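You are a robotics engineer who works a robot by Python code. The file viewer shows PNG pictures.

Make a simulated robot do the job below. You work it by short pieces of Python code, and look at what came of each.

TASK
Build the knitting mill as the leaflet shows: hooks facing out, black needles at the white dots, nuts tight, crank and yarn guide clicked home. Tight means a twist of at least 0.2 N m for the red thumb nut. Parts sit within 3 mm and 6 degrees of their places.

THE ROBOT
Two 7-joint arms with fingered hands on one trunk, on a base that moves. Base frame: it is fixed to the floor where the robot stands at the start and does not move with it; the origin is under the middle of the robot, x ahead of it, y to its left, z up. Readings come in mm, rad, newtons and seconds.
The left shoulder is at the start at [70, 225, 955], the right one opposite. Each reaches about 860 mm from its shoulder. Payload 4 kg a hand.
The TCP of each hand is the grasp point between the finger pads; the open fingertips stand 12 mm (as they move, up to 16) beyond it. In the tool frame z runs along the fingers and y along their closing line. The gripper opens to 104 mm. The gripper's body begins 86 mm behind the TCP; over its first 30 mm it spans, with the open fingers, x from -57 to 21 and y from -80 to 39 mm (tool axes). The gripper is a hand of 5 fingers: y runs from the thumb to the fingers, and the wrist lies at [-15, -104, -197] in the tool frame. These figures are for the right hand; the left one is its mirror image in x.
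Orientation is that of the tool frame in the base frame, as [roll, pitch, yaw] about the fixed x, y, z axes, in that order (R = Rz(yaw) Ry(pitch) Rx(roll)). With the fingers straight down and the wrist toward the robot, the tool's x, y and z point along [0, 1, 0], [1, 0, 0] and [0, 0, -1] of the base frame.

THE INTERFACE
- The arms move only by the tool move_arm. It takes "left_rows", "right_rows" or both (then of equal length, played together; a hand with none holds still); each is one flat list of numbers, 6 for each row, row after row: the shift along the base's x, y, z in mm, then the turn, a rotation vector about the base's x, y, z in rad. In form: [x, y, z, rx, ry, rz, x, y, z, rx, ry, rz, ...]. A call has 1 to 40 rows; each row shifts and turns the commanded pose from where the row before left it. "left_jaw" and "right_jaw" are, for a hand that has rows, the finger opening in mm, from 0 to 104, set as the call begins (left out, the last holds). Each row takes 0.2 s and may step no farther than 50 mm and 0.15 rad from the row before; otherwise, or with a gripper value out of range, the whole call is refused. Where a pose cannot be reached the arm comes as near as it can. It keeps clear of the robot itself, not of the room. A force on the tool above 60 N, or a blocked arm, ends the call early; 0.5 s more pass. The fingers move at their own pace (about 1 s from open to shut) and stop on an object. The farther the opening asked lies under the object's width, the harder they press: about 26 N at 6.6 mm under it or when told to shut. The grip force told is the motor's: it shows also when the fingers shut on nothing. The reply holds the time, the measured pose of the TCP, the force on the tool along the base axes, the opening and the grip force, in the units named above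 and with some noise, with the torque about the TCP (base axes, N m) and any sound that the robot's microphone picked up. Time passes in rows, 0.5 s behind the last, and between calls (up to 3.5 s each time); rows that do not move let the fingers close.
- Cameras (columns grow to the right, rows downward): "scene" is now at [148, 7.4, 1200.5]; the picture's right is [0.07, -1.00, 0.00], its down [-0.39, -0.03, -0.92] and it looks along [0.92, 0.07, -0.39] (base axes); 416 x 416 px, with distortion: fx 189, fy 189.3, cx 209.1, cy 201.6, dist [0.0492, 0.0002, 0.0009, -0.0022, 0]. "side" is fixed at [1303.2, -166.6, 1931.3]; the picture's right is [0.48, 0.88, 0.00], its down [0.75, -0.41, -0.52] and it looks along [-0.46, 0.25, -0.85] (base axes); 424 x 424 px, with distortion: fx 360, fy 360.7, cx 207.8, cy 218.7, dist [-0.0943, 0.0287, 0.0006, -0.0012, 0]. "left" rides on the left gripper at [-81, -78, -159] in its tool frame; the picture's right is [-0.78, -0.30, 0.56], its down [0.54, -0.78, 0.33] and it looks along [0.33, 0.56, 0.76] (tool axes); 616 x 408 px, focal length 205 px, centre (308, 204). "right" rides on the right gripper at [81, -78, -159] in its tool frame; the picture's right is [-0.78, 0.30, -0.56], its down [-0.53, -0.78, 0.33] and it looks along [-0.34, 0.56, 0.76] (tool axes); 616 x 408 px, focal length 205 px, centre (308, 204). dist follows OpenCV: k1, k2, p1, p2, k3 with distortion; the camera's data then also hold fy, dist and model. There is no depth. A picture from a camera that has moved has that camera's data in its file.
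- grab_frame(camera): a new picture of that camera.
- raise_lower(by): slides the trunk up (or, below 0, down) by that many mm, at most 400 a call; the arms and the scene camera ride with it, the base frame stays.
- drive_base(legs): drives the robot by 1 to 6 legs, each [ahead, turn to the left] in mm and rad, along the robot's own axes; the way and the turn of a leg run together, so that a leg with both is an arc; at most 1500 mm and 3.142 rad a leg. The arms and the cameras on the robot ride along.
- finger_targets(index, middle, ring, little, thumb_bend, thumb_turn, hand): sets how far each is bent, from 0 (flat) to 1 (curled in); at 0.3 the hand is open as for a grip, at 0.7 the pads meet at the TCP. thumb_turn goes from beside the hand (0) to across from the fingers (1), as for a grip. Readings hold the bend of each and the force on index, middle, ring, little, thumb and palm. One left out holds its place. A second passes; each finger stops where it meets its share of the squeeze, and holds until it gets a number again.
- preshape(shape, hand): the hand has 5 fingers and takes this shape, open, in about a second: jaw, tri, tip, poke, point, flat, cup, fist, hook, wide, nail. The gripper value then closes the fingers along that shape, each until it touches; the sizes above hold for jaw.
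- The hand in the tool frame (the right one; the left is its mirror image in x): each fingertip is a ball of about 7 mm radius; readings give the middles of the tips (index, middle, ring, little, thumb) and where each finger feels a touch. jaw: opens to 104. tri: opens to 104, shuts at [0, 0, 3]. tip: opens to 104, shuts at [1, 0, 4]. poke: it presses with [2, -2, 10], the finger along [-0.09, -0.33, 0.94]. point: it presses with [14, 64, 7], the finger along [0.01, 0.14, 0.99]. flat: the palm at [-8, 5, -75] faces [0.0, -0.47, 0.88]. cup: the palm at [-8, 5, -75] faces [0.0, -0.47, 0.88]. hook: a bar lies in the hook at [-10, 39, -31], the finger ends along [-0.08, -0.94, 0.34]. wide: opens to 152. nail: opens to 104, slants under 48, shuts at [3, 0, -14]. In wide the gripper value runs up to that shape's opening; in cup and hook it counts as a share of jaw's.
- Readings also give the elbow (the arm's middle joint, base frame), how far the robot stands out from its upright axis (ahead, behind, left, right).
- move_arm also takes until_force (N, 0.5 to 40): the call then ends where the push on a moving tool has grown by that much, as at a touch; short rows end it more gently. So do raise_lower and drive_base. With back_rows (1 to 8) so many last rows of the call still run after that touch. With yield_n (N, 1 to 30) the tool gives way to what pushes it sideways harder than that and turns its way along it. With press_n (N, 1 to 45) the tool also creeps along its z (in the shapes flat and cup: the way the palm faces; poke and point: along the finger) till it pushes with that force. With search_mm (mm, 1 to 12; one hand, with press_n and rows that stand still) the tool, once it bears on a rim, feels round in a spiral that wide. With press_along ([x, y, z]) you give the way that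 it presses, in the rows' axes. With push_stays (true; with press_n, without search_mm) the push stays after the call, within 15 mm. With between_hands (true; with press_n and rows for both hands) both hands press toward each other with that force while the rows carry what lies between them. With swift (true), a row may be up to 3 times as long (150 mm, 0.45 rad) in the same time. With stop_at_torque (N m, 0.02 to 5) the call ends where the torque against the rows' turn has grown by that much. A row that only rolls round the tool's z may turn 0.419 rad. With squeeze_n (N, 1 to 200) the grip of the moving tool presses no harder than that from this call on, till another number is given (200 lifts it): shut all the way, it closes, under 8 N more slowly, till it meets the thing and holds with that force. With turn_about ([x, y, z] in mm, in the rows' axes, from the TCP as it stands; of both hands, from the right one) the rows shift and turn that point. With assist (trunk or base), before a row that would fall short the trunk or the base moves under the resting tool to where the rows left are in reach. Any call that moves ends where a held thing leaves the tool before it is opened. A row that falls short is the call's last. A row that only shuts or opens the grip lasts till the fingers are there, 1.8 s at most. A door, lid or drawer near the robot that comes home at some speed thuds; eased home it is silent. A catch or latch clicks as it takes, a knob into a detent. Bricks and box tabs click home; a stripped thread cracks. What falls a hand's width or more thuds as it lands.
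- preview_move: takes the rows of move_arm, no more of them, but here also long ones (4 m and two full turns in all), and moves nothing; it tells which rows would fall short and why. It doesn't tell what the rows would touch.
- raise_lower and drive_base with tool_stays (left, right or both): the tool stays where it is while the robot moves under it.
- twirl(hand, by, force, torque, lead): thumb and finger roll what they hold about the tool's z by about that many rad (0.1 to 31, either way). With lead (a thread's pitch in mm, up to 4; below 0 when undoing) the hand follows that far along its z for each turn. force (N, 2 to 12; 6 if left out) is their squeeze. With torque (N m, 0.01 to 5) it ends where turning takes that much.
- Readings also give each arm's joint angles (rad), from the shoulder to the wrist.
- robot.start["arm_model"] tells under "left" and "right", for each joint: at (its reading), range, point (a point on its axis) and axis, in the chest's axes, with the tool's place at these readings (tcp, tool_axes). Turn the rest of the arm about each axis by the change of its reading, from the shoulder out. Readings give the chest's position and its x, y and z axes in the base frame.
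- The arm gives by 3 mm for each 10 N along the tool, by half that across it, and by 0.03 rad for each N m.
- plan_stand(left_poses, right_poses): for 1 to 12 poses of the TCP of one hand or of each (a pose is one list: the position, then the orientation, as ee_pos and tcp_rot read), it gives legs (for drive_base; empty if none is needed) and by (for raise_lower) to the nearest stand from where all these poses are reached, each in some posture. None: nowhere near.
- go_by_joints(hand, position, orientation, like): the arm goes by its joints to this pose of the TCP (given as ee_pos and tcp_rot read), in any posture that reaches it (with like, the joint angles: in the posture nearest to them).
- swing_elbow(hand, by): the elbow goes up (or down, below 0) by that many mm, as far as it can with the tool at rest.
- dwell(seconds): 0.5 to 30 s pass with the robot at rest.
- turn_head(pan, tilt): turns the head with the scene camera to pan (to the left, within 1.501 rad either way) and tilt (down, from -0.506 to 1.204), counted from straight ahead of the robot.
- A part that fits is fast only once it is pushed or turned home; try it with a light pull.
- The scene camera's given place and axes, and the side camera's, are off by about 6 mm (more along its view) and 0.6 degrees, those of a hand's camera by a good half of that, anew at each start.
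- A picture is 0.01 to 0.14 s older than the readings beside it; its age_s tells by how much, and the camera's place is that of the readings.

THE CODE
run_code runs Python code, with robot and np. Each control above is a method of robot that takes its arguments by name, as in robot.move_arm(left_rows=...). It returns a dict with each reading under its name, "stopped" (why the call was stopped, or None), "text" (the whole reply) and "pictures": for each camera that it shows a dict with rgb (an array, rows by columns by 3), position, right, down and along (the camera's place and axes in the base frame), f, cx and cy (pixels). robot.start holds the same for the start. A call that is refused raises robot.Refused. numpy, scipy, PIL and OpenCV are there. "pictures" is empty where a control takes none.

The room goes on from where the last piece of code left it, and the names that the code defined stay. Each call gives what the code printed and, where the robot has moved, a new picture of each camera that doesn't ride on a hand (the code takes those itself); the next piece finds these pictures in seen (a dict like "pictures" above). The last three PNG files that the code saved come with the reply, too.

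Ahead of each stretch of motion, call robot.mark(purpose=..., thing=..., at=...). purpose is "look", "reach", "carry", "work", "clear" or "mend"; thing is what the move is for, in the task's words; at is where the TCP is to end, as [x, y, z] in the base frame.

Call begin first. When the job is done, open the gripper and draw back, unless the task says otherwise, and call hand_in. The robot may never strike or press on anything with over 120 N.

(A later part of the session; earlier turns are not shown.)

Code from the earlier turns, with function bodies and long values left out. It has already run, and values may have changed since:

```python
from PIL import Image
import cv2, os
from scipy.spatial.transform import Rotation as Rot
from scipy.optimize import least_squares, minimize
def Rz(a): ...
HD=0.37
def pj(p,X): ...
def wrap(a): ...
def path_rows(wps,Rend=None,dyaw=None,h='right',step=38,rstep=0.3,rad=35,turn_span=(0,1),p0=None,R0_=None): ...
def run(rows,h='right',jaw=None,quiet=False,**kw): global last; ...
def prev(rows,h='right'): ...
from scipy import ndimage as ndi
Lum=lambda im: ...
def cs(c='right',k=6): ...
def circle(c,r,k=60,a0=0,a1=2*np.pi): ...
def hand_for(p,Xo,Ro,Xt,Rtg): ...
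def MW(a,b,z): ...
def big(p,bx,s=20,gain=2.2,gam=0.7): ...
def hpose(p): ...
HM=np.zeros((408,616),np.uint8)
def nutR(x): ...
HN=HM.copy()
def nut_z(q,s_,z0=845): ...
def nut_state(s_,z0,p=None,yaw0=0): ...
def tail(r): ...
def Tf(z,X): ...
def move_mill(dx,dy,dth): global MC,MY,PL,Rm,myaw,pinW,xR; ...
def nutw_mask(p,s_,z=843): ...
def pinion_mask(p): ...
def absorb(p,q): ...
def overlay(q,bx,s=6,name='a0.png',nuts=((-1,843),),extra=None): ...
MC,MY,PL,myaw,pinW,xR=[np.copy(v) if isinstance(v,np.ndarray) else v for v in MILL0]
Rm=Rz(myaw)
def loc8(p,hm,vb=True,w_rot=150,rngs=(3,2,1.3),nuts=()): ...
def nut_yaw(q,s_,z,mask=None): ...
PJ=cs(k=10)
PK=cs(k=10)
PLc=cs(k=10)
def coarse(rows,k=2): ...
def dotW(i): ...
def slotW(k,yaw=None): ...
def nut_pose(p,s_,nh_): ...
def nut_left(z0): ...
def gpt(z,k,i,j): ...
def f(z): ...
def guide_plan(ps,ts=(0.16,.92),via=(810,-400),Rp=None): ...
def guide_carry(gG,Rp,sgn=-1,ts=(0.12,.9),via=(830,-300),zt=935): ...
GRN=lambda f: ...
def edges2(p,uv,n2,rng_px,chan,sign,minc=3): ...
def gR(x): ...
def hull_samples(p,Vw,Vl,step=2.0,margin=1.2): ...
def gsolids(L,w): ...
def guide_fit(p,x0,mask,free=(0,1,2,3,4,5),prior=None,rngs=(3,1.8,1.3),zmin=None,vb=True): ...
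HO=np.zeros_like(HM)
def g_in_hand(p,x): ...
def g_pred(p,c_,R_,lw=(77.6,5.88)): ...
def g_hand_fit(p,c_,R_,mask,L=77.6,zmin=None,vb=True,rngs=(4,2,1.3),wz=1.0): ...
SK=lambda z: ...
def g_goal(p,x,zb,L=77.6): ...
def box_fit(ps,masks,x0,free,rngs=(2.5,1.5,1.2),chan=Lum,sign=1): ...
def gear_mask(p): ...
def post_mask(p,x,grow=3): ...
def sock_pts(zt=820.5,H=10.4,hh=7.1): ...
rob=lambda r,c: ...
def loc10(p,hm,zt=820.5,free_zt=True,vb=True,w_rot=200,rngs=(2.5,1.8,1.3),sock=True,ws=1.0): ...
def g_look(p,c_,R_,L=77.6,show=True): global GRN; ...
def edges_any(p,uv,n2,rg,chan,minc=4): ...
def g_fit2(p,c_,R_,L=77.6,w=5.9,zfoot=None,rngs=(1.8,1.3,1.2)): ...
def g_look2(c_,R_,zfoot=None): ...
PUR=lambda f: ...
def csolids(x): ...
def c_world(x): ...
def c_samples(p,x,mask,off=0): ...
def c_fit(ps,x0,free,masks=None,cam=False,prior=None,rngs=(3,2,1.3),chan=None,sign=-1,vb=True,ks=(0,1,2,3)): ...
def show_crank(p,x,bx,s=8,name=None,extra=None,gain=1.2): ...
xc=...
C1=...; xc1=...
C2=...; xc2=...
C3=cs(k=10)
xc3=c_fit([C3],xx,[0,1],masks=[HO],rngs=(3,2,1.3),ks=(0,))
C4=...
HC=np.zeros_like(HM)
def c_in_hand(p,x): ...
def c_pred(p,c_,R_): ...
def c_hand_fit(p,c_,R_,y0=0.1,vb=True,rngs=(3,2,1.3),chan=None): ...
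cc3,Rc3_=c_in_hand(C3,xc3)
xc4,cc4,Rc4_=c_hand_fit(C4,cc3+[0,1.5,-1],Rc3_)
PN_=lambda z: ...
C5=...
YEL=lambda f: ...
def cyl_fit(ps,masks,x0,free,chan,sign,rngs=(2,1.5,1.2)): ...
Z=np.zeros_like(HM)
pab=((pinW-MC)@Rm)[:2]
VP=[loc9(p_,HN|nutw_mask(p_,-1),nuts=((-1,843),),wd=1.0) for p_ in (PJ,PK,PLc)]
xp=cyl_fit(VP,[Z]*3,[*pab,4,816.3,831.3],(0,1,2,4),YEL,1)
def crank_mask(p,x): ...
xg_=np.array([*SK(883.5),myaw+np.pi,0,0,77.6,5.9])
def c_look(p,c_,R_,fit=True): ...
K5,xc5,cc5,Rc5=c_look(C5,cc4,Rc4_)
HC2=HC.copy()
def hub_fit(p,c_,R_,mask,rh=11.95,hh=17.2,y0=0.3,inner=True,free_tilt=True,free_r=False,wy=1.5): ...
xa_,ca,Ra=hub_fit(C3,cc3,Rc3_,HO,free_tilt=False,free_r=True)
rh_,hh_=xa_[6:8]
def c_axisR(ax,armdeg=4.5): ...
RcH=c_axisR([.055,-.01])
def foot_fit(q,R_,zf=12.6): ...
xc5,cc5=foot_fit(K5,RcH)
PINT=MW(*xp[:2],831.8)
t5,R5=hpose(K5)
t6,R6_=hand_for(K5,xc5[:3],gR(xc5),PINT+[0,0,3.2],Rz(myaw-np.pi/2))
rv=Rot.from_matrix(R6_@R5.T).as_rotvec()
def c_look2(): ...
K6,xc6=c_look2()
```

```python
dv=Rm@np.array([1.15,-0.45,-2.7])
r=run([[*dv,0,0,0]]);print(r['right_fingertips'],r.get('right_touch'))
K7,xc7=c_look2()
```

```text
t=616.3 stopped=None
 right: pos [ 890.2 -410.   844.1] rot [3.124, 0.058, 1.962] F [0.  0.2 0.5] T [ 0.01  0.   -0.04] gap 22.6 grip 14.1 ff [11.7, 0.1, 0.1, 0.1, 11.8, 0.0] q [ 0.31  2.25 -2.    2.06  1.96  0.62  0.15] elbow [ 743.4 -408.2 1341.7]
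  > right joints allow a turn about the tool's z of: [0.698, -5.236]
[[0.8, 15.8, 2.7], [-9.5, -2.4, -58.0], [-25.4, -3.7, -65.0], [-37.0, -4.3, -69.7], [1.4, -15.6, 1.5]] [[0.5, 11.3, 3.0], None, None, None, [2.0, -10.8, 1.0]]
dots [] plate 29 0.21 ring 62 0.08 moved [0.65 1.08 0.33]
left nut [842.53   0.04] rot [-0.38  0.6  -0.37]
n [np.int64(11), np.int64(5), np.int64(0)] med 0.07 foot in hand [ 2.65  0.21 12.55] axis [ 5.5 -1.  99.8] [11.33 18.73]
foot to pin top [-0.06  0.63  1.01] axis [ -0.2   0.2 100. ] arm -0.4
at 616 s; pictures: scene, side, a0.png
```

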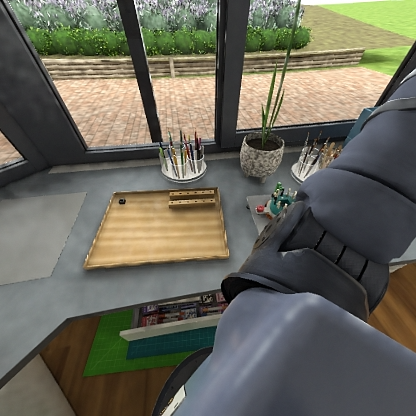

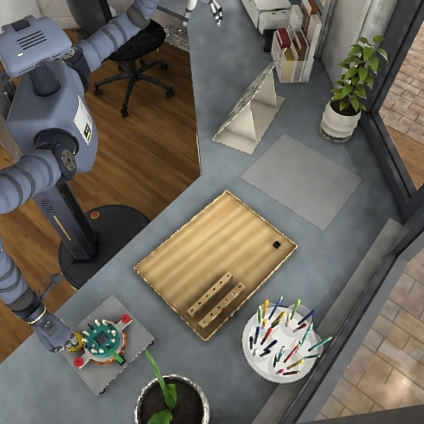

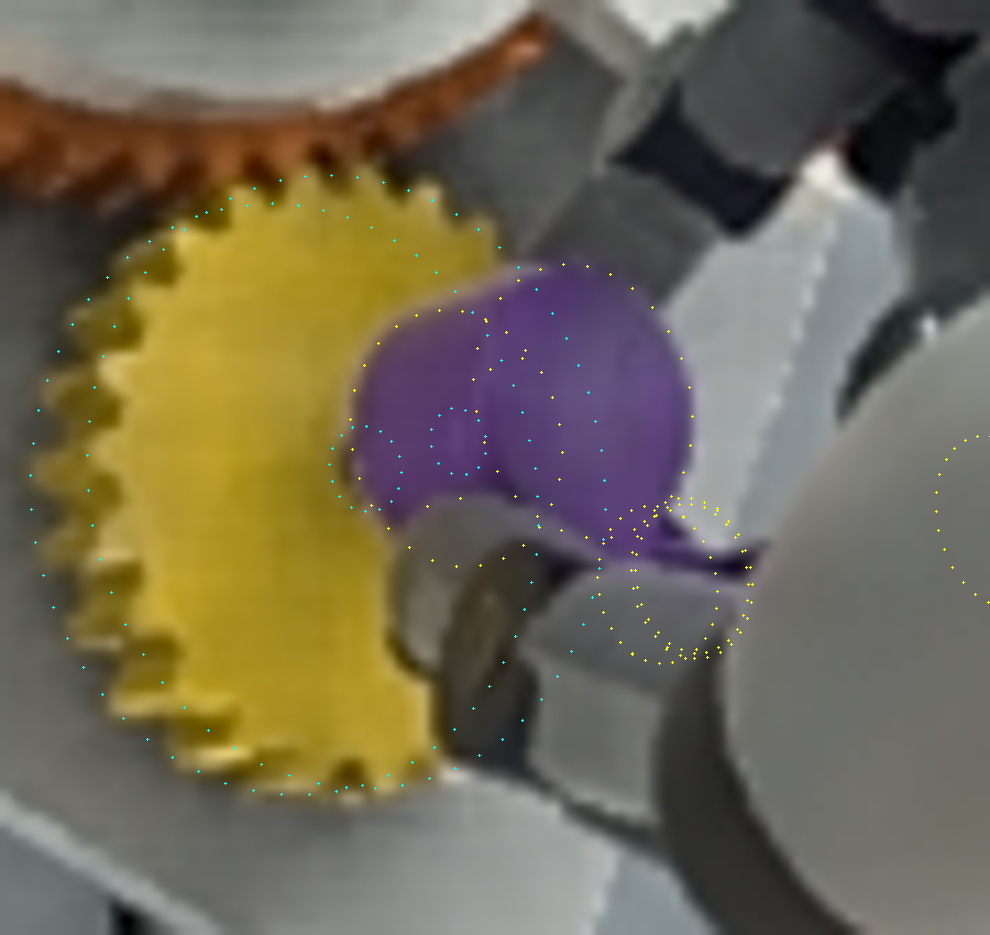

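```python
def knob_yaw(q,x,rk=6.2,tag=''):
    out=[]
    x=x.copy();x[9]=rk;y0=x[3]
    for it in range(3):
        V=csolids(x)[1];Ls,Ns=hull_samples(q,x[:3]+V@gR(x).T,V,step=1.0,margin=.5);uv=pj(q,x[:3]+Ls@gR(x).T)
        hub=cv2.convexHull(pj(q,c_world(x)[0]).astype(np.float32))
        ok=(Ns[:,1]<-.8)&(Ls[:,2]>6)&(Ls[:,2]<41)&np.array([cv2.pointPolygonTest(hub,(float(u[0]),float(u[1])),True)<-3 for u in uv])&(uv[:,0]<322.5+(255-uv[:,1])*.6)
        Ls,Ns,uv=Ls[ok],Ns[ok],uv[ok];E=edges2(q,uv,Ns,2.5,Lum,1,5)
        if not E: print(tag,'no edge');return None
        I=[e[0] for e in E];U=np.array([e[1] for e in E])
        def f(z): y=x.copy();y[3]=z[0];return np.sum((pj(q,y[:3]+Ls[I]@gR(y).T)-U)*Ns[I],1)
        x[3]=least_squares(f,[x[3]],loss='cauchy',f_scale=.4).x[0]
    c2,R2=c_in_hand(q,x);print(tag,len(I),'arm in hand',np.degrees(np.arctan2(-R2[1,0],-R2[0,0])).round(1),'desk',np.degrees(x[3]-HD).round(1),'to goal',np.degrees(wrap(x[3]-myaw+np.pi/2)).round(1));return x
for tag,q_,x_ in (('C1',C1,xc1),('C2',C2,xc2),('C3',C3,xc3)):
    xx=hub_fit(q_,*c_in_hand(q_,x_),HO,rh_,hh_,free_tilt=False)[0];knob_yaw(q_,xx,tag=tag)
knob_yaw(C4,foot_fit(C4,c_axisR([.04,0]))[0],tag='C4');knob_yaw(K5,xc5,tag='K5');knob_yaw(K6,xc6,tag='K6');knob_yaw(K7,xc7,tag='K7')
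Image.fromarray(np.hstack([big(q_,(300,240,335,270),12,gain=1.5,gam=.85) for q_ in (C4,K5,K7)])).save('a0.png')
```

```text
n [np.int64(18), np.int64(14), np.int64(17)] med 0.1 foot in hand [-1.09  4.06 53.45] axis [  0.3   0.1 100. ] [11.33 18.73]
C1 17 arm in hand 6.1 desk -43.7 to goal 49.4
n [np.int64(20), np.int64(15), np.int64(16)] med 0.12 foot in hand [ 1.64 -1.4  22.63] axis [  0.5   0.1 100. ] [11.33 18.73]
C2 13 arm in hand 7.7 desk -45.3 to goal 47.7
n [np.int64(22), np.int64(14), np.int64(12)] med 0.14 foot in hand [ 0.71 -0.98 16.12] axis [  0.5  -0.  100. ] [11.33 18.73]
C3 6 arm in hand 9.5 desk -47.1 to goal 45.9
n [np.int64(14), np.int64(4), np.int64(0)] med 0.1 foot in hand [ 1.69  0.28 12.6 ] axis [ 4.   0.  99.9] [11.33 18.73]
C4 8 arm in hand 11.3 desk -48.9 to goal 44.1
K5 1 arm in hand 5.7 desk -94.3 to goal -1.3
K6 2 arm in hand 5.5 desk -94.4 to goal -1.3
K7 2 arm in hand 4.6 desk -93.5 to goal -0.5
at 616 s; pictures: a0.png
```

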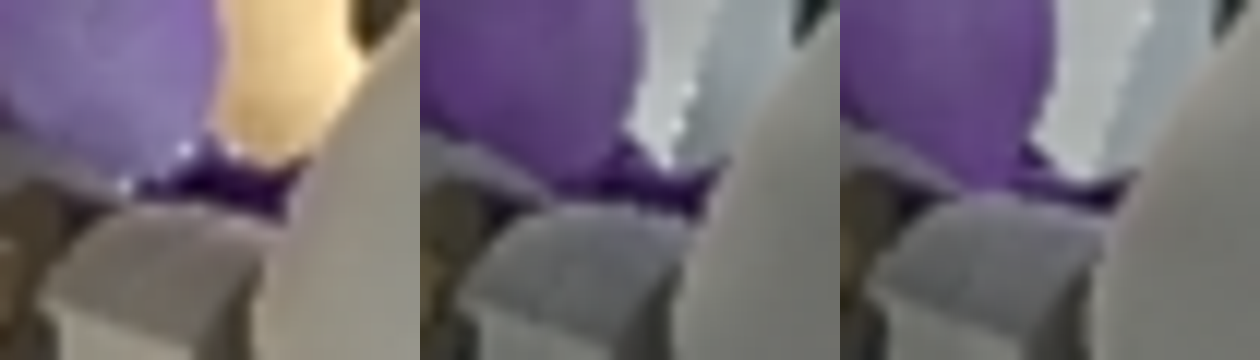

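```python
def col_edge(q,u):
    g=Lum(q['f32']);col=ndi.map_coordinates(g,[np.arange(246,260,.1),np.full(140,u)],order=1);d=ndi.gaussian_filter1d(col,4,order=1);return 246+.1*np.argmin(d)
def model_edge(q,x,u,rk):
    x=x.copy();x[9]=rk;H=cv2.convexHull(pj(q,c_world(x)[1]).astype(np.float32))[:,0];ys=[]
    for a,c in zip(H,np.roll(H,-1,0)):
        if (a[0]-u)*(c[0]-u)<0: ys.append(a[1]+(c[1]-a[1])*(u-a[0])/(c[0]-a[0]))
    return min(ys)
from scipy.optimize import brentq
x3=hub_fit(C3,cc3,Rc3_,HO,rh_,hh_,free_tilt=False)[0];x3[3]=xc1[3]-np.radians(.3);US=(322.5,323.5,324.3)
rk=brentq(lambda r_:np.mean([model_edge(C3,x3,u,r_)-col_edge(C3,u) for u in US]),2,9);print('rk',rk)
for tag,q_,ax in (('C4',C4,[.04,0]),('K5',K5,[.055,-.01]),('K6',K6,[.055,-.01]),('K7',K7,[.055,-.01]),('K7',K7,[.10,-.01])):
    x_=foot_fit(q_,c_axisR(ax))[0]
    def e(yw): y=x_.copy();y[3]=yw;return np.mean([model_edge(q_,y,u,rk)-col_edge(q_,u) for u in US])
    x_[3]=brentq(e,x_[3]-.3,x_[3]+.1);R2=c_in_hand(q_,x_)[1];print(tag,[round(col_edge(q_,u),1) for u in US],'arm in hand',np.degrees(np.arctan2(-R2[1,0],-R2[0,0])).round(1),'to goal',np.degrees(wrap(x_[3]-myaw+np.pi/2)).round(1))
```

```text
n [np.int64(22), np.int64(14), np.int64(12)] med 0.14 foot in hand [ 0.71 -0.98 16.12] axis [  0.5  -0.  100. ] [11.33 18.73]
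rk 4.765770538489868
n [np.int64(14), np.int64(4), np.int64(0)] med 0.1 foot in hand [ 1.69  0.28 12.6 ] axis [ 4.   0.  99.9] [11.33 18.73]
C4 [np.float64(253.5), np.float64(252.9), np.float64(252.5)] arm in hand 9.2 to goal 46.2
n [np.int64(14), np.int64(4), np.int64(0)] med 0.17 foot in hand [ 1.54  0.34 12.61] axis [ 5.5 -1.  99.8] [11.33 18.73]
K5 [np.float64(253.8), np.float64(253.5), np.float64(252.7)] arm in hand 10.2 to goal -5.7
n [np.int64(13), np.int64(5), np.int64(0)] med 0.07 foot in hand [ 2.34  0.18 12.57] axis [ 5.5 -1.  99.8] [11.33 18.73]
K6 [np.float64(254.3), np.float64(253.5), np.float64(253.4)] arm in hand 12.5 to goal -8.4
n [np.int64(11), np.int64(5), np.int64(0)] med 0.07 foot in hand [ 2.65  0.21 12.55] axis [ 5.5 -1.  99.8] [11.33 18.73]
K7 [np.float64(254.4), np.float64(253.6), np.float64(253.4)] arm in hand 13.5 to goal -9.4
n [np.int64(13), np.int64(5), np.int64(0)] med 0.08 foot in hand [ 2.86  0.04 12.54] axis [ 9.9 -1.  99.5] [11.33 18.73]
K7 [np.float64(254.4), np.float64(253.6), np.float64(253.4)] arm in hand 11.9 to goal -7.7
at 616 s; pictures: none, as the robot has not moved
```

```python
bx=(295,160,385,245);s=11;im=big(K7,bx,s,gain=1.9,gam=.8).copy();t7,R7_=hpose(K7)
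for z in range(0,-91,-10):
    for y in range(10,51,10):
        u,v=(pj(K7,t7+R7_@np.array([1+(-z)*.11,y,z]))[0]-bx[:2]+.5)*s-.5;cv2.circle(im,(int(u),int(v)),2,(255,0,0),-1)
        if z%20==0 and y%20==10: cv2.putText(im,f'{y},{z}',(int(u)+3,int(v)),cv2.FONT_HERSHEY_SIMPLEX,.4,(255,255,0),1)
Image.fromarray(im).save('a0.png')
```

```text
at 616 s; pictures: a0.png
```

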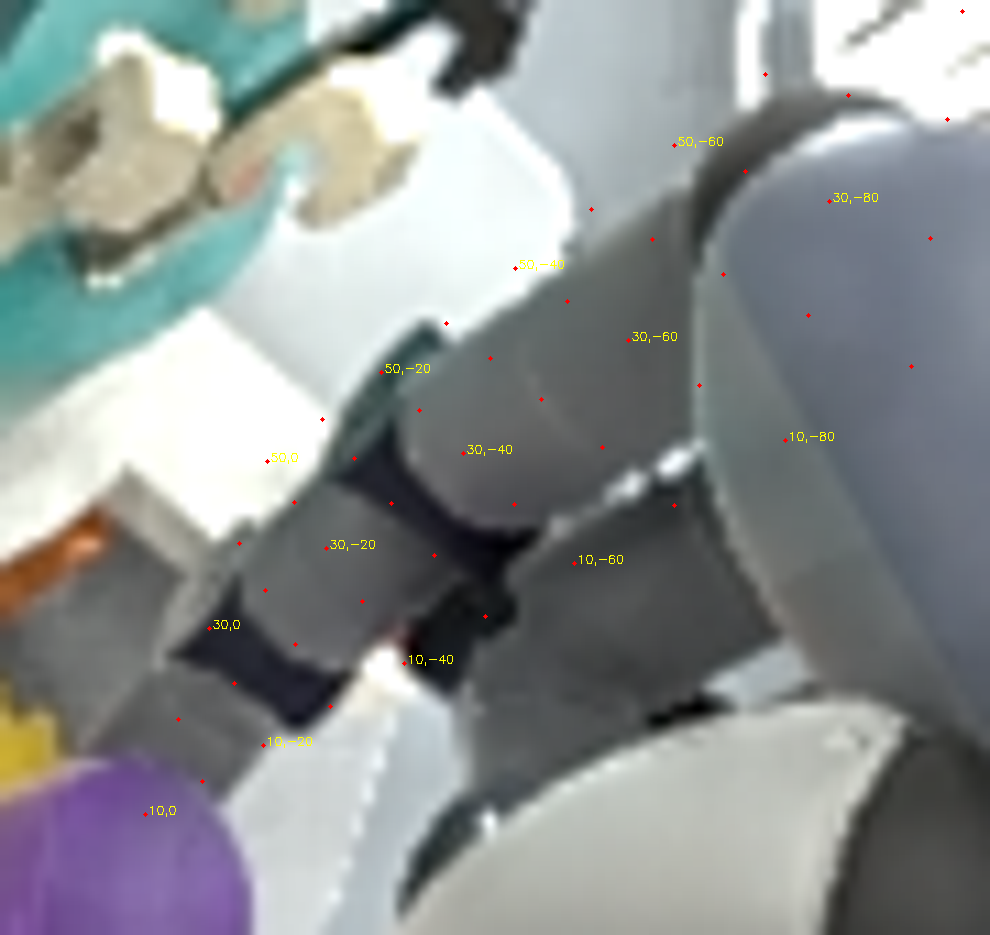

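```python
RcH=c_axisR([.065,-.01],12.8);xc7=foot_fit(K7,RcH)[0];t7,R7_=hpose(K7)
Rg_=Rz(myaw-np.pi/2);t8,R8_=hand_for(K7,xc7[:3],gR(xc7),np.array([*PINT[:2],xc7[2]+0.3]),Rg_);rv=Rot.from_matrix(R8_@R7_.T).as_rotvec();print((t8-t7)@Rm,rv)
rows=[[*((t8-t7)/2),*(rv/2)]]*2
if prev(rows+[[0,0,-18,0,0,0]]):
    r=run(rows);print(r['right_fingertips'],r.get('right_touch'))
    K8,xc8=c_look2()
    def arm_dir(q_,x_):
        x_=x_.copy()
        def e(yw): y=x_.copy();y[3]=yw;return np.mean([model_edge(q_,y,u,rk)-col_edge(q_,u) for u in US])
        x_[3]=brentq(e,x_[3]-.2,x_[3]+.2);R2=c_in_hand(q_,x_)[1];print([round(col_edge(q_,u),1) for u in US],'arm in hand',np.degrees(np.arctan2(-R2[1,0],-R2[0,0])).round(1),'to goal',np.degrees(wrap(x_[3]-myaw+np.pi/2)).round(1))
    arm_dir(K8,xc8)
```

```text
n [np.int64(13), np.int64(6), np.int64(0)] med 0.11 foot in hand [ 2.7   0.15 12.55] axis [ 6.5 -1.  99.8] [11.33 18.73]
[ 0.44 -0.58  0.32] [-0.01 -0.    0.15]
3 rows: every row is in reach
t=617.2 stopped=None
 right: pos [ 890.9 -410.1  846. ] rot [3.124, 0.066, 2.117] F [0.2 0.1 0. ] T [0.01 0.   0.02] gap 22.6 grip 13.7 ff [12.5, 0.0, 0.0, 0.0, 12.3, 0.0] q [ 0.32  2.24 -2.02  2.    1.74  0.64  0.23] elbow [ 742.1 -408.1 1344.6]
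  > right joints allow a turn about the tool's z of: [0.873, -5.061]
[[0.8, 15.8, 2.7], [-9.5, -2.4, -58.0], [-25.4, -3.7, -65.0], [-37.0, -4.3, -69.7], [0.7, -15.7, 1.8]] [[1.5, 12.4, 3.2], None, None, None, [1.3, -9.6, 0.6]]
dots [] plate 28 0.13 ring 58 0.09 moved [ 1.08  1.18 -0.68]
left nut [842.43   0.22] rot [-0.18  0.21 -0.75]
n [np.int64(12), np.int64(4), np.int64(0)] med 0.08 foot in hand [ 1.96  0.37 12.59] axis [ 6.5 -1.  99.8] [11.33 18.73]
foot to pin top [ 0.39 -0.89  1.04] axis [ -0.3  -0.4 100. ] arm -0.0
[np.float64(253.9), np.float64(253.5), np.float64(253.1)] arm in hand 11.3 to goal 1.6
at 617 s; pictures: scene, side, a0.png
```

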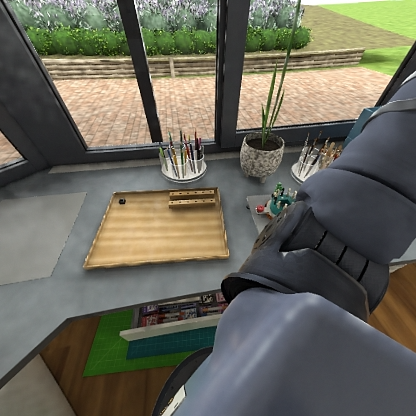

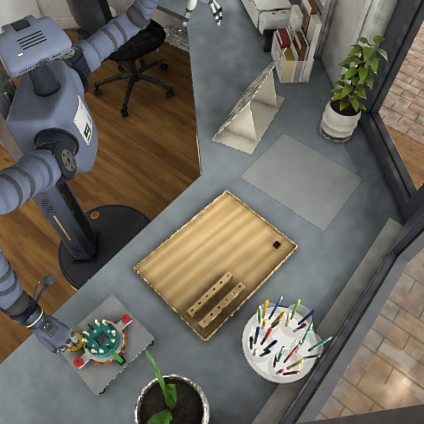

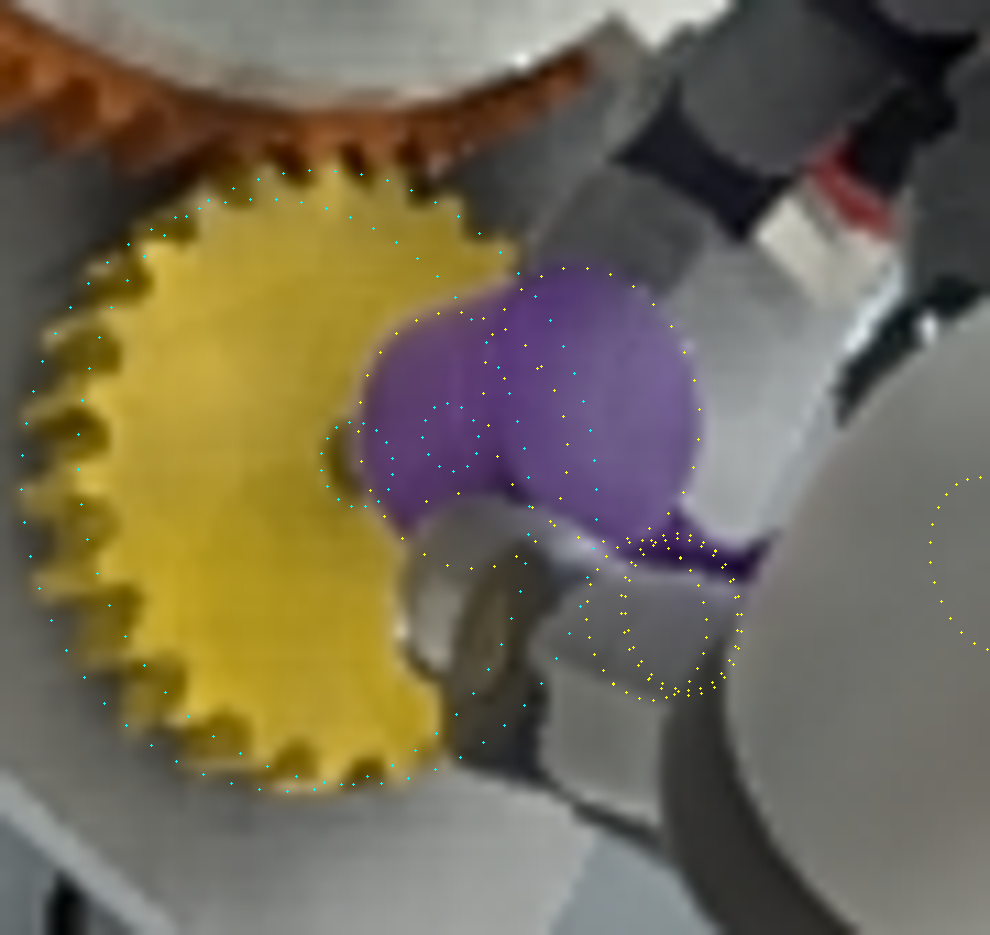

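```python
t8,R8_=hpose(K8);dv=Rm@np.array([-0.3,0.65,-0.4])
robot.mark(purpose='carry',thing='purple crank',at=[float(v) for v in t8+[0,0,-16.5]])
r=run([[*dv,0,0,0]]+[[0,0,-1.5,0,0,0]]*12,until_force=4);tail(r);print(r['right_fingertips'],r.get('right_touch'),r['right_finger forces'])
K9,xc9=c_look2();arm_dir(K9,xc9)
```

```text
t=618.5 stopped=stopped in row 4 (right hand): the force on the tool changed by as much as was asked; the commanded pose now lies on the row's line, as far along as the tool got
 right: pos [ 890.9 -410.3  845.6] rot [3.124, 0.064, 2.119] F [-1.7  0.2  1. ] T [0.03 0.   0.  ] gap 22.6 grip 13.9 ff [12.4, 0.0, 0.0, 0.0, 12.6, 0.1] q [ 0.32  2.24 -2.02  2.    1.74  0.64  0.23] elbow [ 745.6 -409.8 1341.2]
  > right joints allow a turn about the tool's z of: [0.873, -5.061]
  > stopped in row 4 (right hand): the force on the tool changed by as much as was asked; the commanded pose now lies on the row's line, as far along as the tool got
stopped in row 4 (right hand): the force on the tool changed by as much as was asked; the commanded pose now lies on the row's line, as far along as the tool got | stopped in row 4 (right hand): the force on the tool changed by as much as was asked; the commanded pose now lies on the row's line, as far along as the tool got [890.9, -410.3, 845.6] [-1.7, 0.2, 1.0] [0.03, 0.0, 0.0] 22.6
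[[0.8, 15.8, 2.7], [-9.5, -2.4, -58.0], [-25.4, -3.7, -65.0], [-37.0, -4.3, -69.7], [0.7, -15.7, 1.8]] [[0.0, 11.6, 2.4], None, None, None, [1.4, -9.9, 0.6]] [12.4, 0.0, 0.0, 0.0, 12.6, 0.1]
dots [] plate 29 0.14 ring 58 0.1 moved [ 0.93  0.73 -0.93]
left nut [842.49   0.21] rot [-0.03  0.17 -0.69]
n [np.int64(12), np.int64(2), np.int64(0)] med 0.07 foot in hand [ 1.78  0.78 12.61] axis [ 6.5 -1.  99.8] [11.33 18.73]
foot to pin top [ 0.77 -1.34  0.29] axis [ -0.4  -0.6 100. ] arm -0.0
[np.float64(254.0), np.float64(253.6), np.float64(253.5)] arm in hand 12.7 to goal 0.1
at 619 s; pictures: scene, side, a0.png
```

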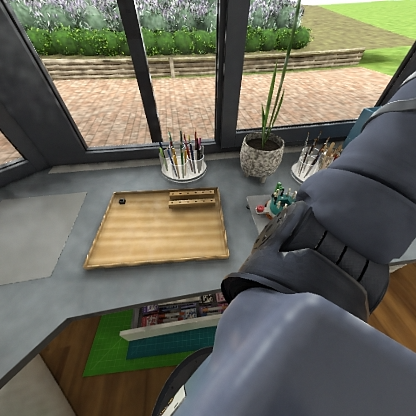

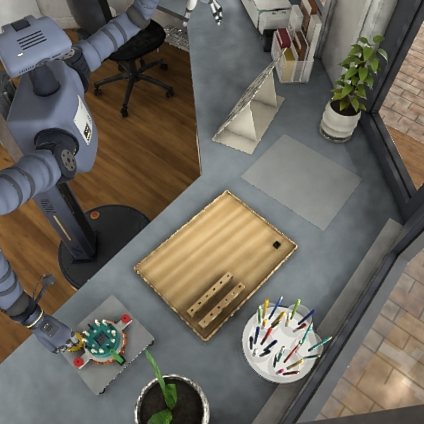

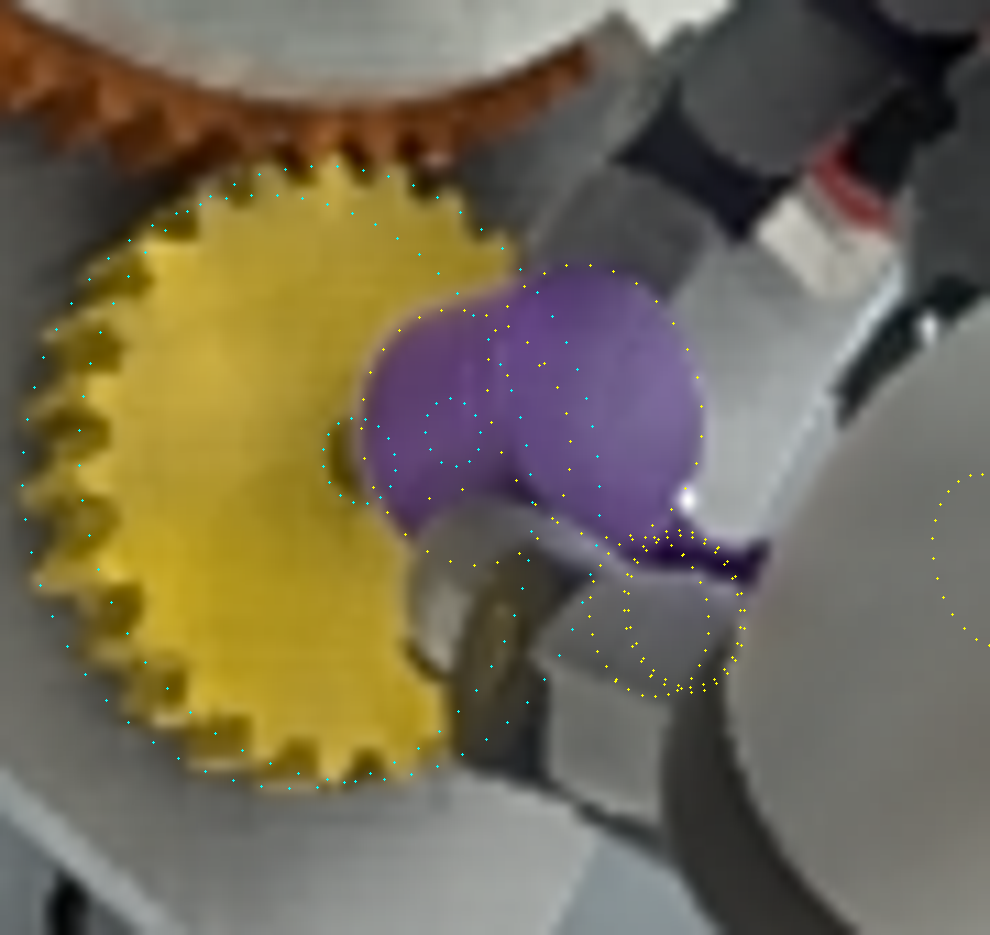

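```python
dv=Rm@np.array([-0.8,1.35,0.7])
r=run([[*dv,0,0,0]]);print(r['right_fingertips'],r.get('right_touch'))
K10,xc10=c_look2();arm_dir(K10,xc10)
```

```text
t=619.1 stopped=None
 right: pos [ 890.3 -408.7  845.1] rot [3.124, 0.064, 2.118] F [-0.3  0.1 -0.4] T [0.01 0.   0.01] gap 22.4 grip 14.0 ff [12.6, 0.1, 0.0, 0.0, 12.6, 0.0] q [ 0.32  2.24 -2.02  2.01  1.75  0.64  0.22] elbow [ 745.6 -409.8 1341.2]
  > right joints allow a turn about the tool's z of: [0.873, -5.061]
[[0.8, 15.8, 2.7], [-9.5, -2.4, -58.0], [-25.4, -3.7, -65.0], [-37.0, -4.3, -69.7], [0.7, -15.7, 1.8]] [[-0.7, 12.7, 3.0], None, None, None, [0.8, -10.4, 1.1]]
dots [] plate 27 0.26 ring 59 0.12 moved [ 0.9   0.49 -0.79]
left nut [842.44   0.09] rot [ 0.02  0.16 -0.47]
n [np.int64(12), np.int64(5), np.int64(0)] med 0.06 foot in hand [ 1.77  0.51 12.61] axis [ 6.5 -1.  99.8] [11.33 18.73]
foot to pin top [-0.18  0.34  0.28] axis [ -0.5  -0.4 100. ] arm 0.0
[np.float64(253.8), np.float64(253.6), np.float64(253.4)] arm in hand 11.6 to goal 1.3
at 619 s; pictures: scene, side, a0.png
```

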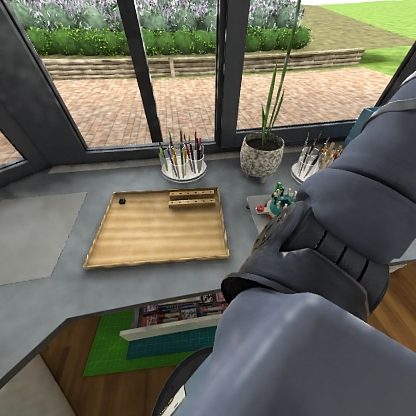

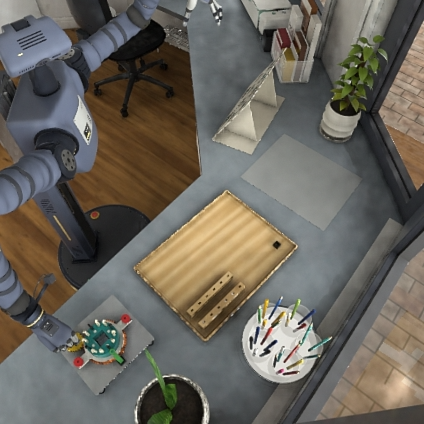

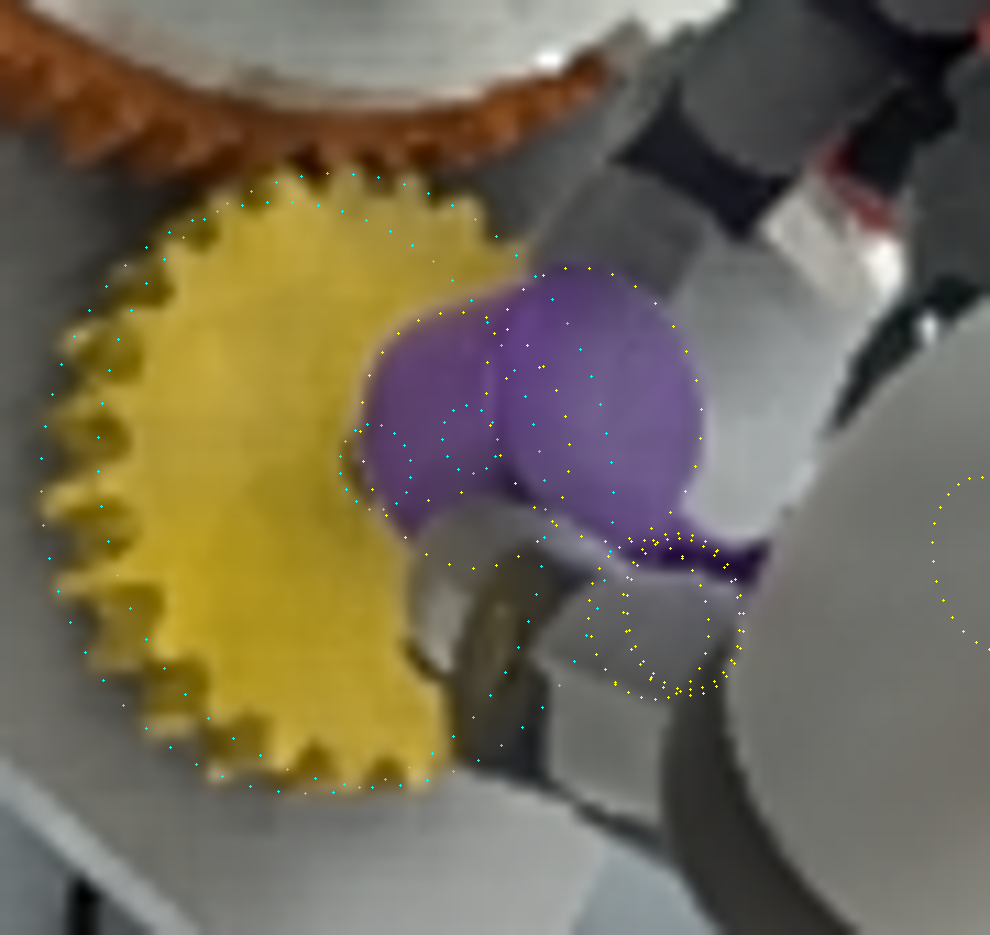

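```python
r=run([[0,0,-1.5,0,0,0]]*13,until_force=4.5);tail(r);print(r['right_fingertips'],r.get('right_touch'),r['right_finger forces'])
K11,xc11=c_look2();arm_dir(K11,xc11)
```

```text
t=621.9 stopped=stopped in row 11 (right hand): the force on the tool changed by as much as was asked; the commanded pose now lies on the row's line, as far along as the tool got
 right: pos [ 890.4 -407.5  831.5] rot [3.124, 0.064, 2.118] F [-0.3  0.9 -0.5] T [-0.01 -0.05 -0.02] gap 22.9 grip 14.0 ff [11.9, 0.0, 0.0, 0.1, 12.6, 0.0] q [ 0.34  2.2  -2.04  2.    1.78  0.66  0.18] elbow [ 751.1 -409.5 1328.9]
  > right joints allow a turn about the tool's z of: [0.698, -5.061]
  > heard: snap
  > stopped in row 11 (right hand): the force on the tool changed by as much as was asked; the commanded pose now lies on the row's line, as far along as the tool got
stopped in row 11 (right hand): the force on the tool changed by as much as was asked; the commanded pose now lies on the row's line, as far along as the tool got | heard: snap | stopped in row 11 (right hand): the force on the tool changed by as much as was asked; the commanded pose now lies on the row's line, as far along as the tool got [890.4, -407.5, 831.5] [-0.3, 0.9, -0.5] [-0.01, -0.05, -0.02] 22.9
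[[0.8, 15.8, 2.7], [-9.5, -2.4, -58.0], [-25.4, -3.7, -65.0], [-37.0, -4.3, -69.7], [1.3, -16.8, 2.6]] [[1.1, 11.5, 3.0], None, None, None, [1.1, -11.5, 1.3]] [11.9, 0.0, 0.0, 0.1, 12.6, 0.0]
dots [] plate 27 0.2 ring 55 0.1 moved [ 0.78  1.5  -0.42]
left nut [842.44   0.43] rot [ 0.11  0.09 -0.73]
n [np.int64(15), np.int64(6), np.int64(0)] med 0.14 foot in hand [ 1.75  0.   12.6 ] axis [ 6.5 -1.  99.8] [11.33 18.73]
foot to pin top [ -0.77   1.14 -13.17] axis [ -0.7  -0.4 100. ] arm -0.0
[np.float64(254.5), np.float64(253.7), np.float64(253.5)] arm in hand 11.1 to goal 1.8
at 622 s; pictures: scene, side, a0.png
```

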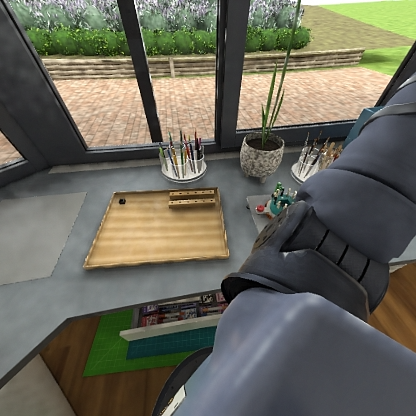

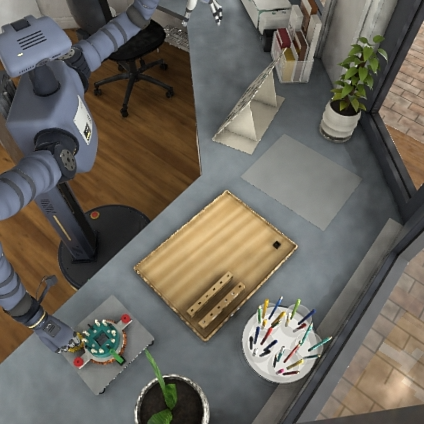

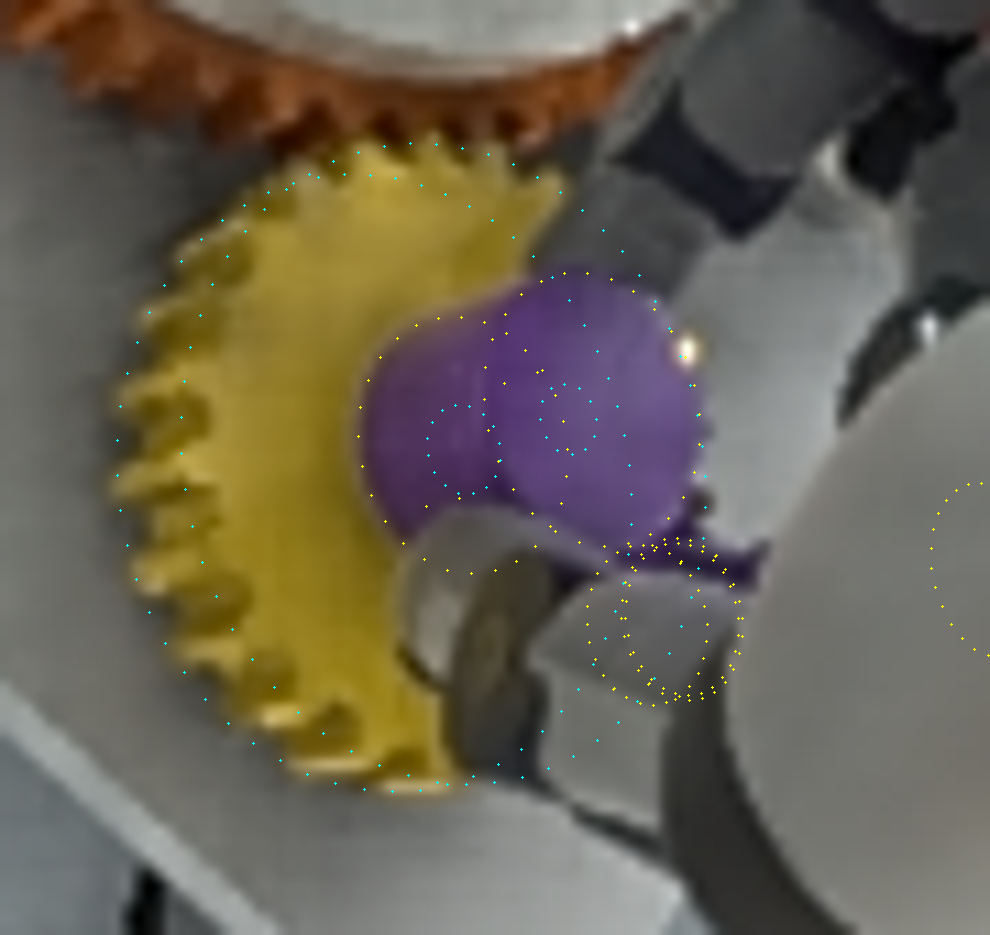

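```python
t11,R11=hpose(K11)
robot.mark(purpose='work',thing='purple crank',at=[float(v) for v in t11])
r=run([[0,0,-0.8,0,0,0]]*8,until_force=8);tail(r);print(r['right_fingertips'],r.get('right_touch'),r['right_finger forces'])
K12,xc12=c_look2();arm_dir(K12,xc12)
```

```text
t=624.0 stopped=stopped in row 8 (right hand): the force on the tool changed by as much as was asked; the commanded pose now lies on the row's line, as far along as the tool got
 right: pos [ 890.8 -407.6  831.1] rot [3.122, 0.064, 2.116] F [-0.9  0.3  2.8] T [ 0.04 -0.04  0.  ] gap 22.9 grip 14.3 ff [11.7, 0.1, 0.0, 0.0, 12.9, 0.1] q [ 0.34  2.2  -2.04  1.99  1.78  0.66  0.18] elbow [ 751.1 -411.8 1327.5]
  > right joints allow a turn about the tool's z of: [0.698, -5.061]
  > stopped in row 8 (right hand): the force on the tool changed by as much as was asked; the commanded pose now lies on the row's line, as far along as the tool got
stopped in row 8 (right hand): the force on the tool changed by as much as was asked; the commanded pose now lies on the row's line, as far along as the tool got | stopped in row 8 (right hand): the force on the tool changed by as much as was asked; the commanded pose now lies on the row's line, as far along as the tool got [890.8, -407.6, 831.1] [-0.9, 0.3, 2.8] [0.04, -0.04, 0.0] 22.9
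[[0.8, 15.8, 2.7], [-9.5, -2.4, -58.0], [-25.4, -3.7, -65.0], [-37.0, -4.3, -69.7], [1.3, -16.8, 2.6]] [[0.9, 11.5, 3.1], None, None, None, [1.3, -11.3, 1.5]] [11.7, 0.1, 0.0, 0.0, 12.9, 0.1]
dots [] plate 27 0.21 ring 56 0.1 moved [ 0.87  1.55 -0.27]
left nut [842.49   0.24] rot [ 0.11  0.16 -0.75]
n [np.int64(15), np.int64(4), np.int64(0)] med 0.08 foot in hand [ 1.83 -0.06 12.59] axis [ 6.5 -1.  99.8] [11.33 18.73]
foot to pin top [ -0.56   1.04 -13.49] axis [ -0.7  -0.4 100. ] arm -0.0
[np.float64(254.5), np.float64(253.8), np.float64(253.5)] arm in hand 11.2 to goal 1.7
at 624 s; pictures: scene, side, a0.png
```

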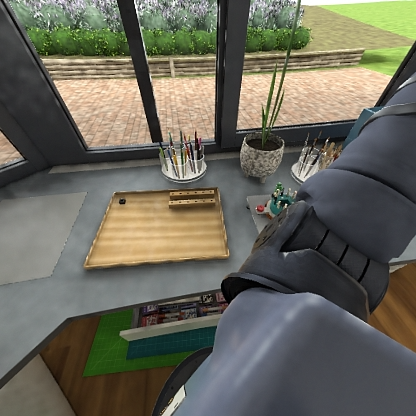

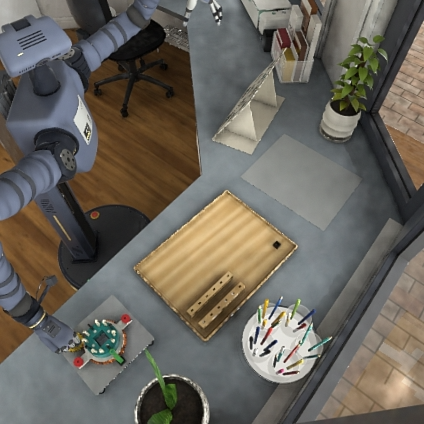

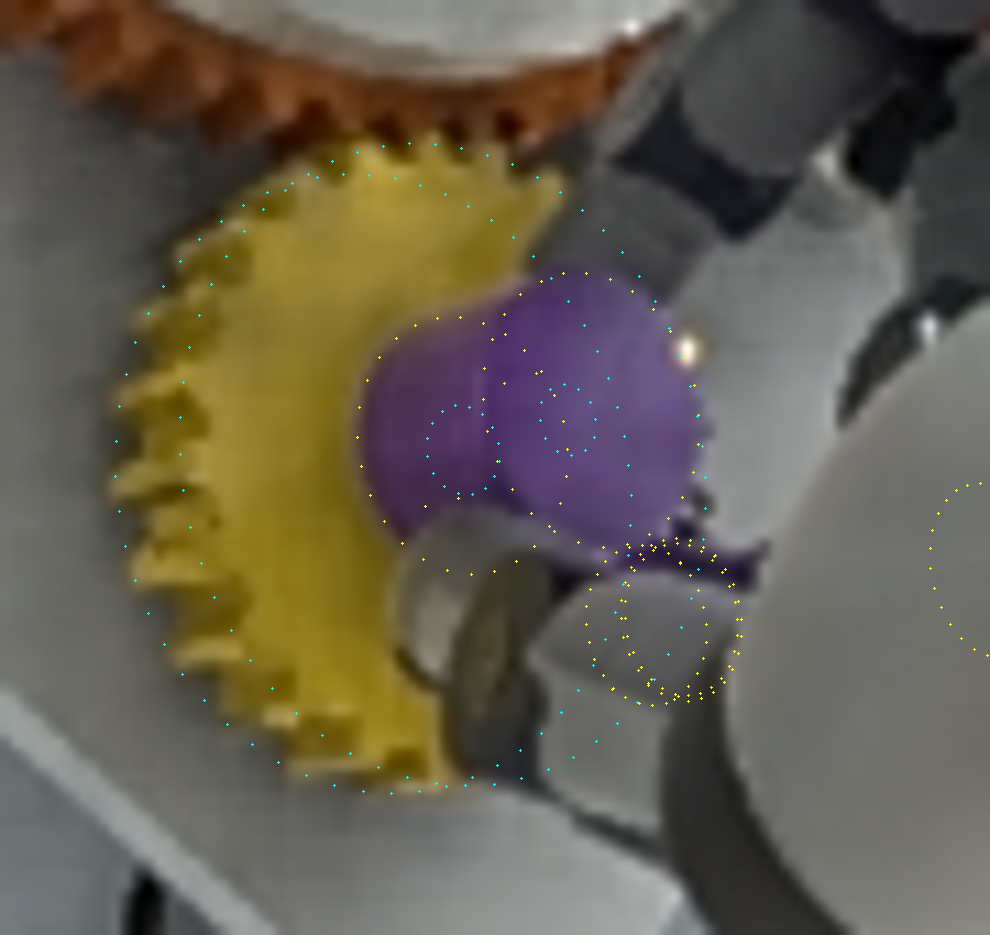

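```python
r=run([[0,0,0.7,0,0,0]]*7,until_force=6);tail(r);print(r['right_fingertips'],r.get('right_touch'),r['right_finger forces'])
K13,xc13=c_look2();arm_dir(K13,xc13)
```

```text
t=626.1 stopped=stopped in row 7 (right hand): the force on the tool changed by as much as was asked; the commanded pose now lies on the row's line, as far along as the tool got
 right: pos [ 890.8 -407.6  831.5] rot [3.123, 0.064, 2.119] F [-1.9 -0.6 -0.8] T [ 0.01 -0.02  0.03] gap 22.8 grip 14.1 ff [11.1, 0.0, 0.0, 0.1, 12.2, 0.0] q [ 0.34  2.2  -2.04  2.    1.78  0.66  0.18] elbow [ 751.5 -411.  1329.4]
  > right joints allow a turn about the tool's z of: [0.698, -5.061]
  > stopped in row 7 (right hand): the force on the tool changed by as much as was asked; the commanded pose now lies on the row's line, as far along as the tool got
stopped in row 7 (right hand): the force on the tool changed by as much as was asked; the commanded pose now lies on the row's line, as far along as the tool got | stopped in row 7 (right hand): the force on the tool changed by as much as was asked; the commanded pose now lies on the row's line, as far along as the tool got [890.8, -407.6, 831.5] [-1.9, -0.6, -0.8] [0.01, -0.02, 0.03] 22.8
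[[0.8, 15.8, 2.7], [-9.5, -2.4, -58.0], [-25.4, -3.7, -65.0], [-37.0, -4.3, -69.7], [1.3, -16.8, 2.6]] [[0.1, 11.7, 3.4], None, None, None, [0.9, -10.7, 1.2]] [11.1, 0.0, 0.0, 0.1, 12.2, 0.0]
dots [] plate 27 0.22 ring 56 0.11 moved [ 0.79  1.56 -0.42]
left nut [842.51   0.3 ] rot [ 0.09  0.1  -0.77]
n [np.int64(15), np.int64(3), np.int64(0)] med 0.05 foot in hand [ 2.14 -0.37 12.57] axis [ 6.5 -1.  99.8] [11.33 18.73]
foot to pin top [ -0.9    1.23 -13.09] axis [ -0.7  -0.4 100. ] arm -0.1
[np.float64(254.5), np.float64(253.6), np.float64(253.5)] arm in hand 10.7 to goal 2.1
at 626 s; pictures: scene, side, a0.png
```

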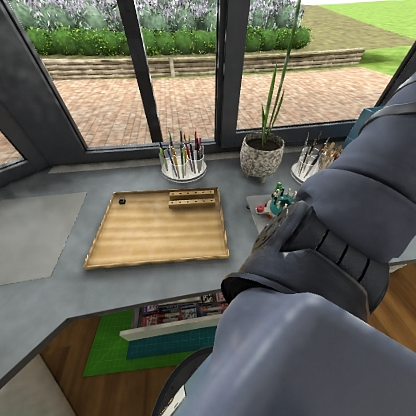

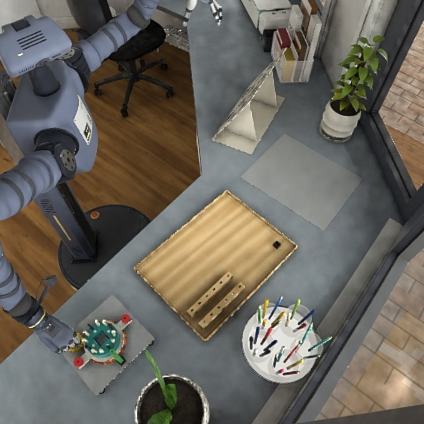

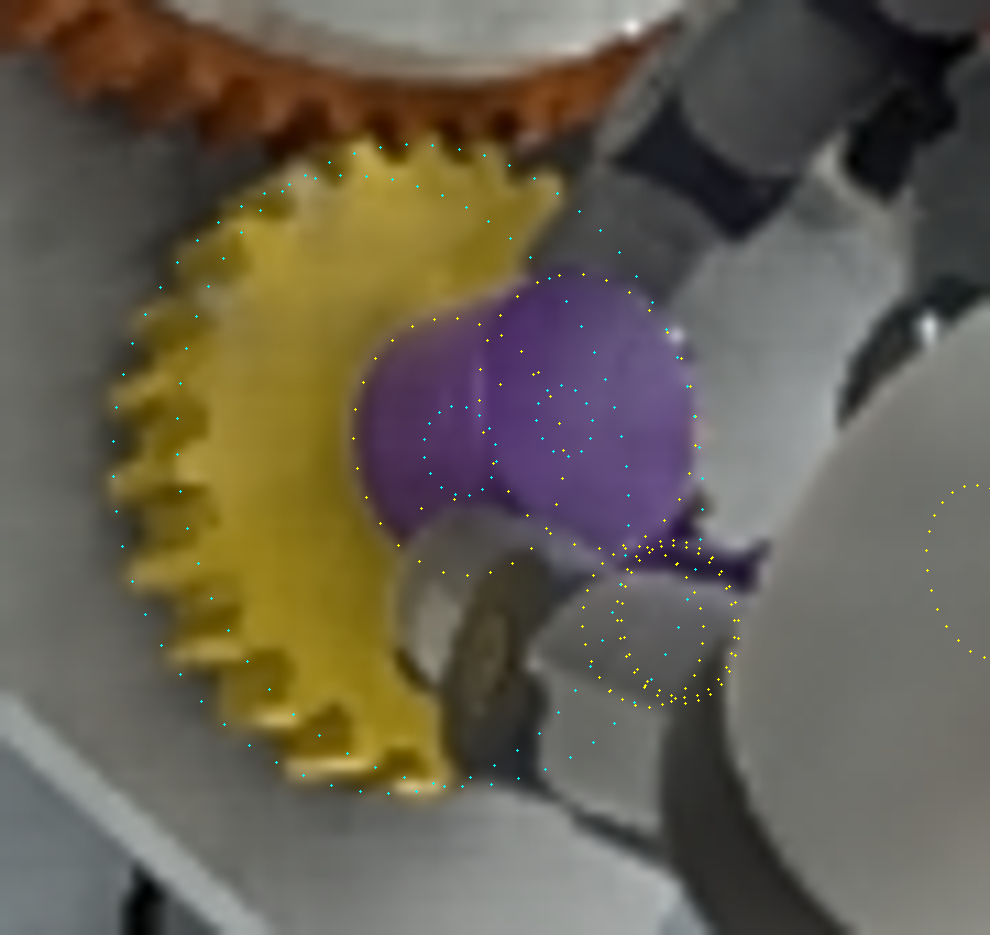

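```python
t13,R13_=hpose(K13);up=t13+Rm@np.array([-6,-3,75])
rows=[[0,0,0,0,0,0]]+path_rows([t13+[0,0,20],up],R13_,p0=t13,R0_=R13_,step=20,rad=10)
if prev(rows):
    robot.mark(purpose='clear',thing='purple crank',at=[float(v) for v in up])
    r=run(rows,jaw=33)
    F1=cs(k=12);xk=np.concatenate([[*MW(-67,-66.1,818.3),myaw-np.pi/2,0,0],xc[6:]])
    QF1=loc9(F1,HO|(HN&(np.arange(616)[None]>318)).astype(np.uint8)|crank_mask(F1,xk)|post_mask(F1,xg_),nuts=((-1,843),(1,843)),wd=1.0)
    print(nut_z(QF1,1,842.4)[:2],nut_z(QF1,-1,842.4)[:2])
    overlay(QF1,(150,110,340,320),6,nuts=((-1,842.4),(1,842.4)),extra=np.vstack(c_world(xk)+[xg_[:3]+V@gR(xg_).T for V in gsolids(77.6,5.9)]))
```

```text
6 rows: every row is in reach
t=628.4 stopped=None
 right: pos [ 885.1 -414.2  907.5] rot [3.123, 0.064, 2.119] F [ 0.2  0.6 -0.5] T [-0.02 -0.02  0.01] gap 35.3 grip 0.1 ff [0.1, 0.1, 0.1, 0.1, 0.1, 0.0] q [ 0.23  2.42 -1.98  2.07  1.55  0.65  0.43] elbow [ 710.5 -388.  1390.1]
  > right joints allow a turn about the tool's z of: [1.396, -4.189]
dots [] plate 43 0.11 ring 68 0.13 moved [2.17 0.56 1.34]
(np.float64(843.6292635653859), np.float64(0.17162694207783746)) (np.float64(838.2055694708168), np.float64(0.17745896853985696))
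at 628 s; pictures: scene, side, a0.png
```

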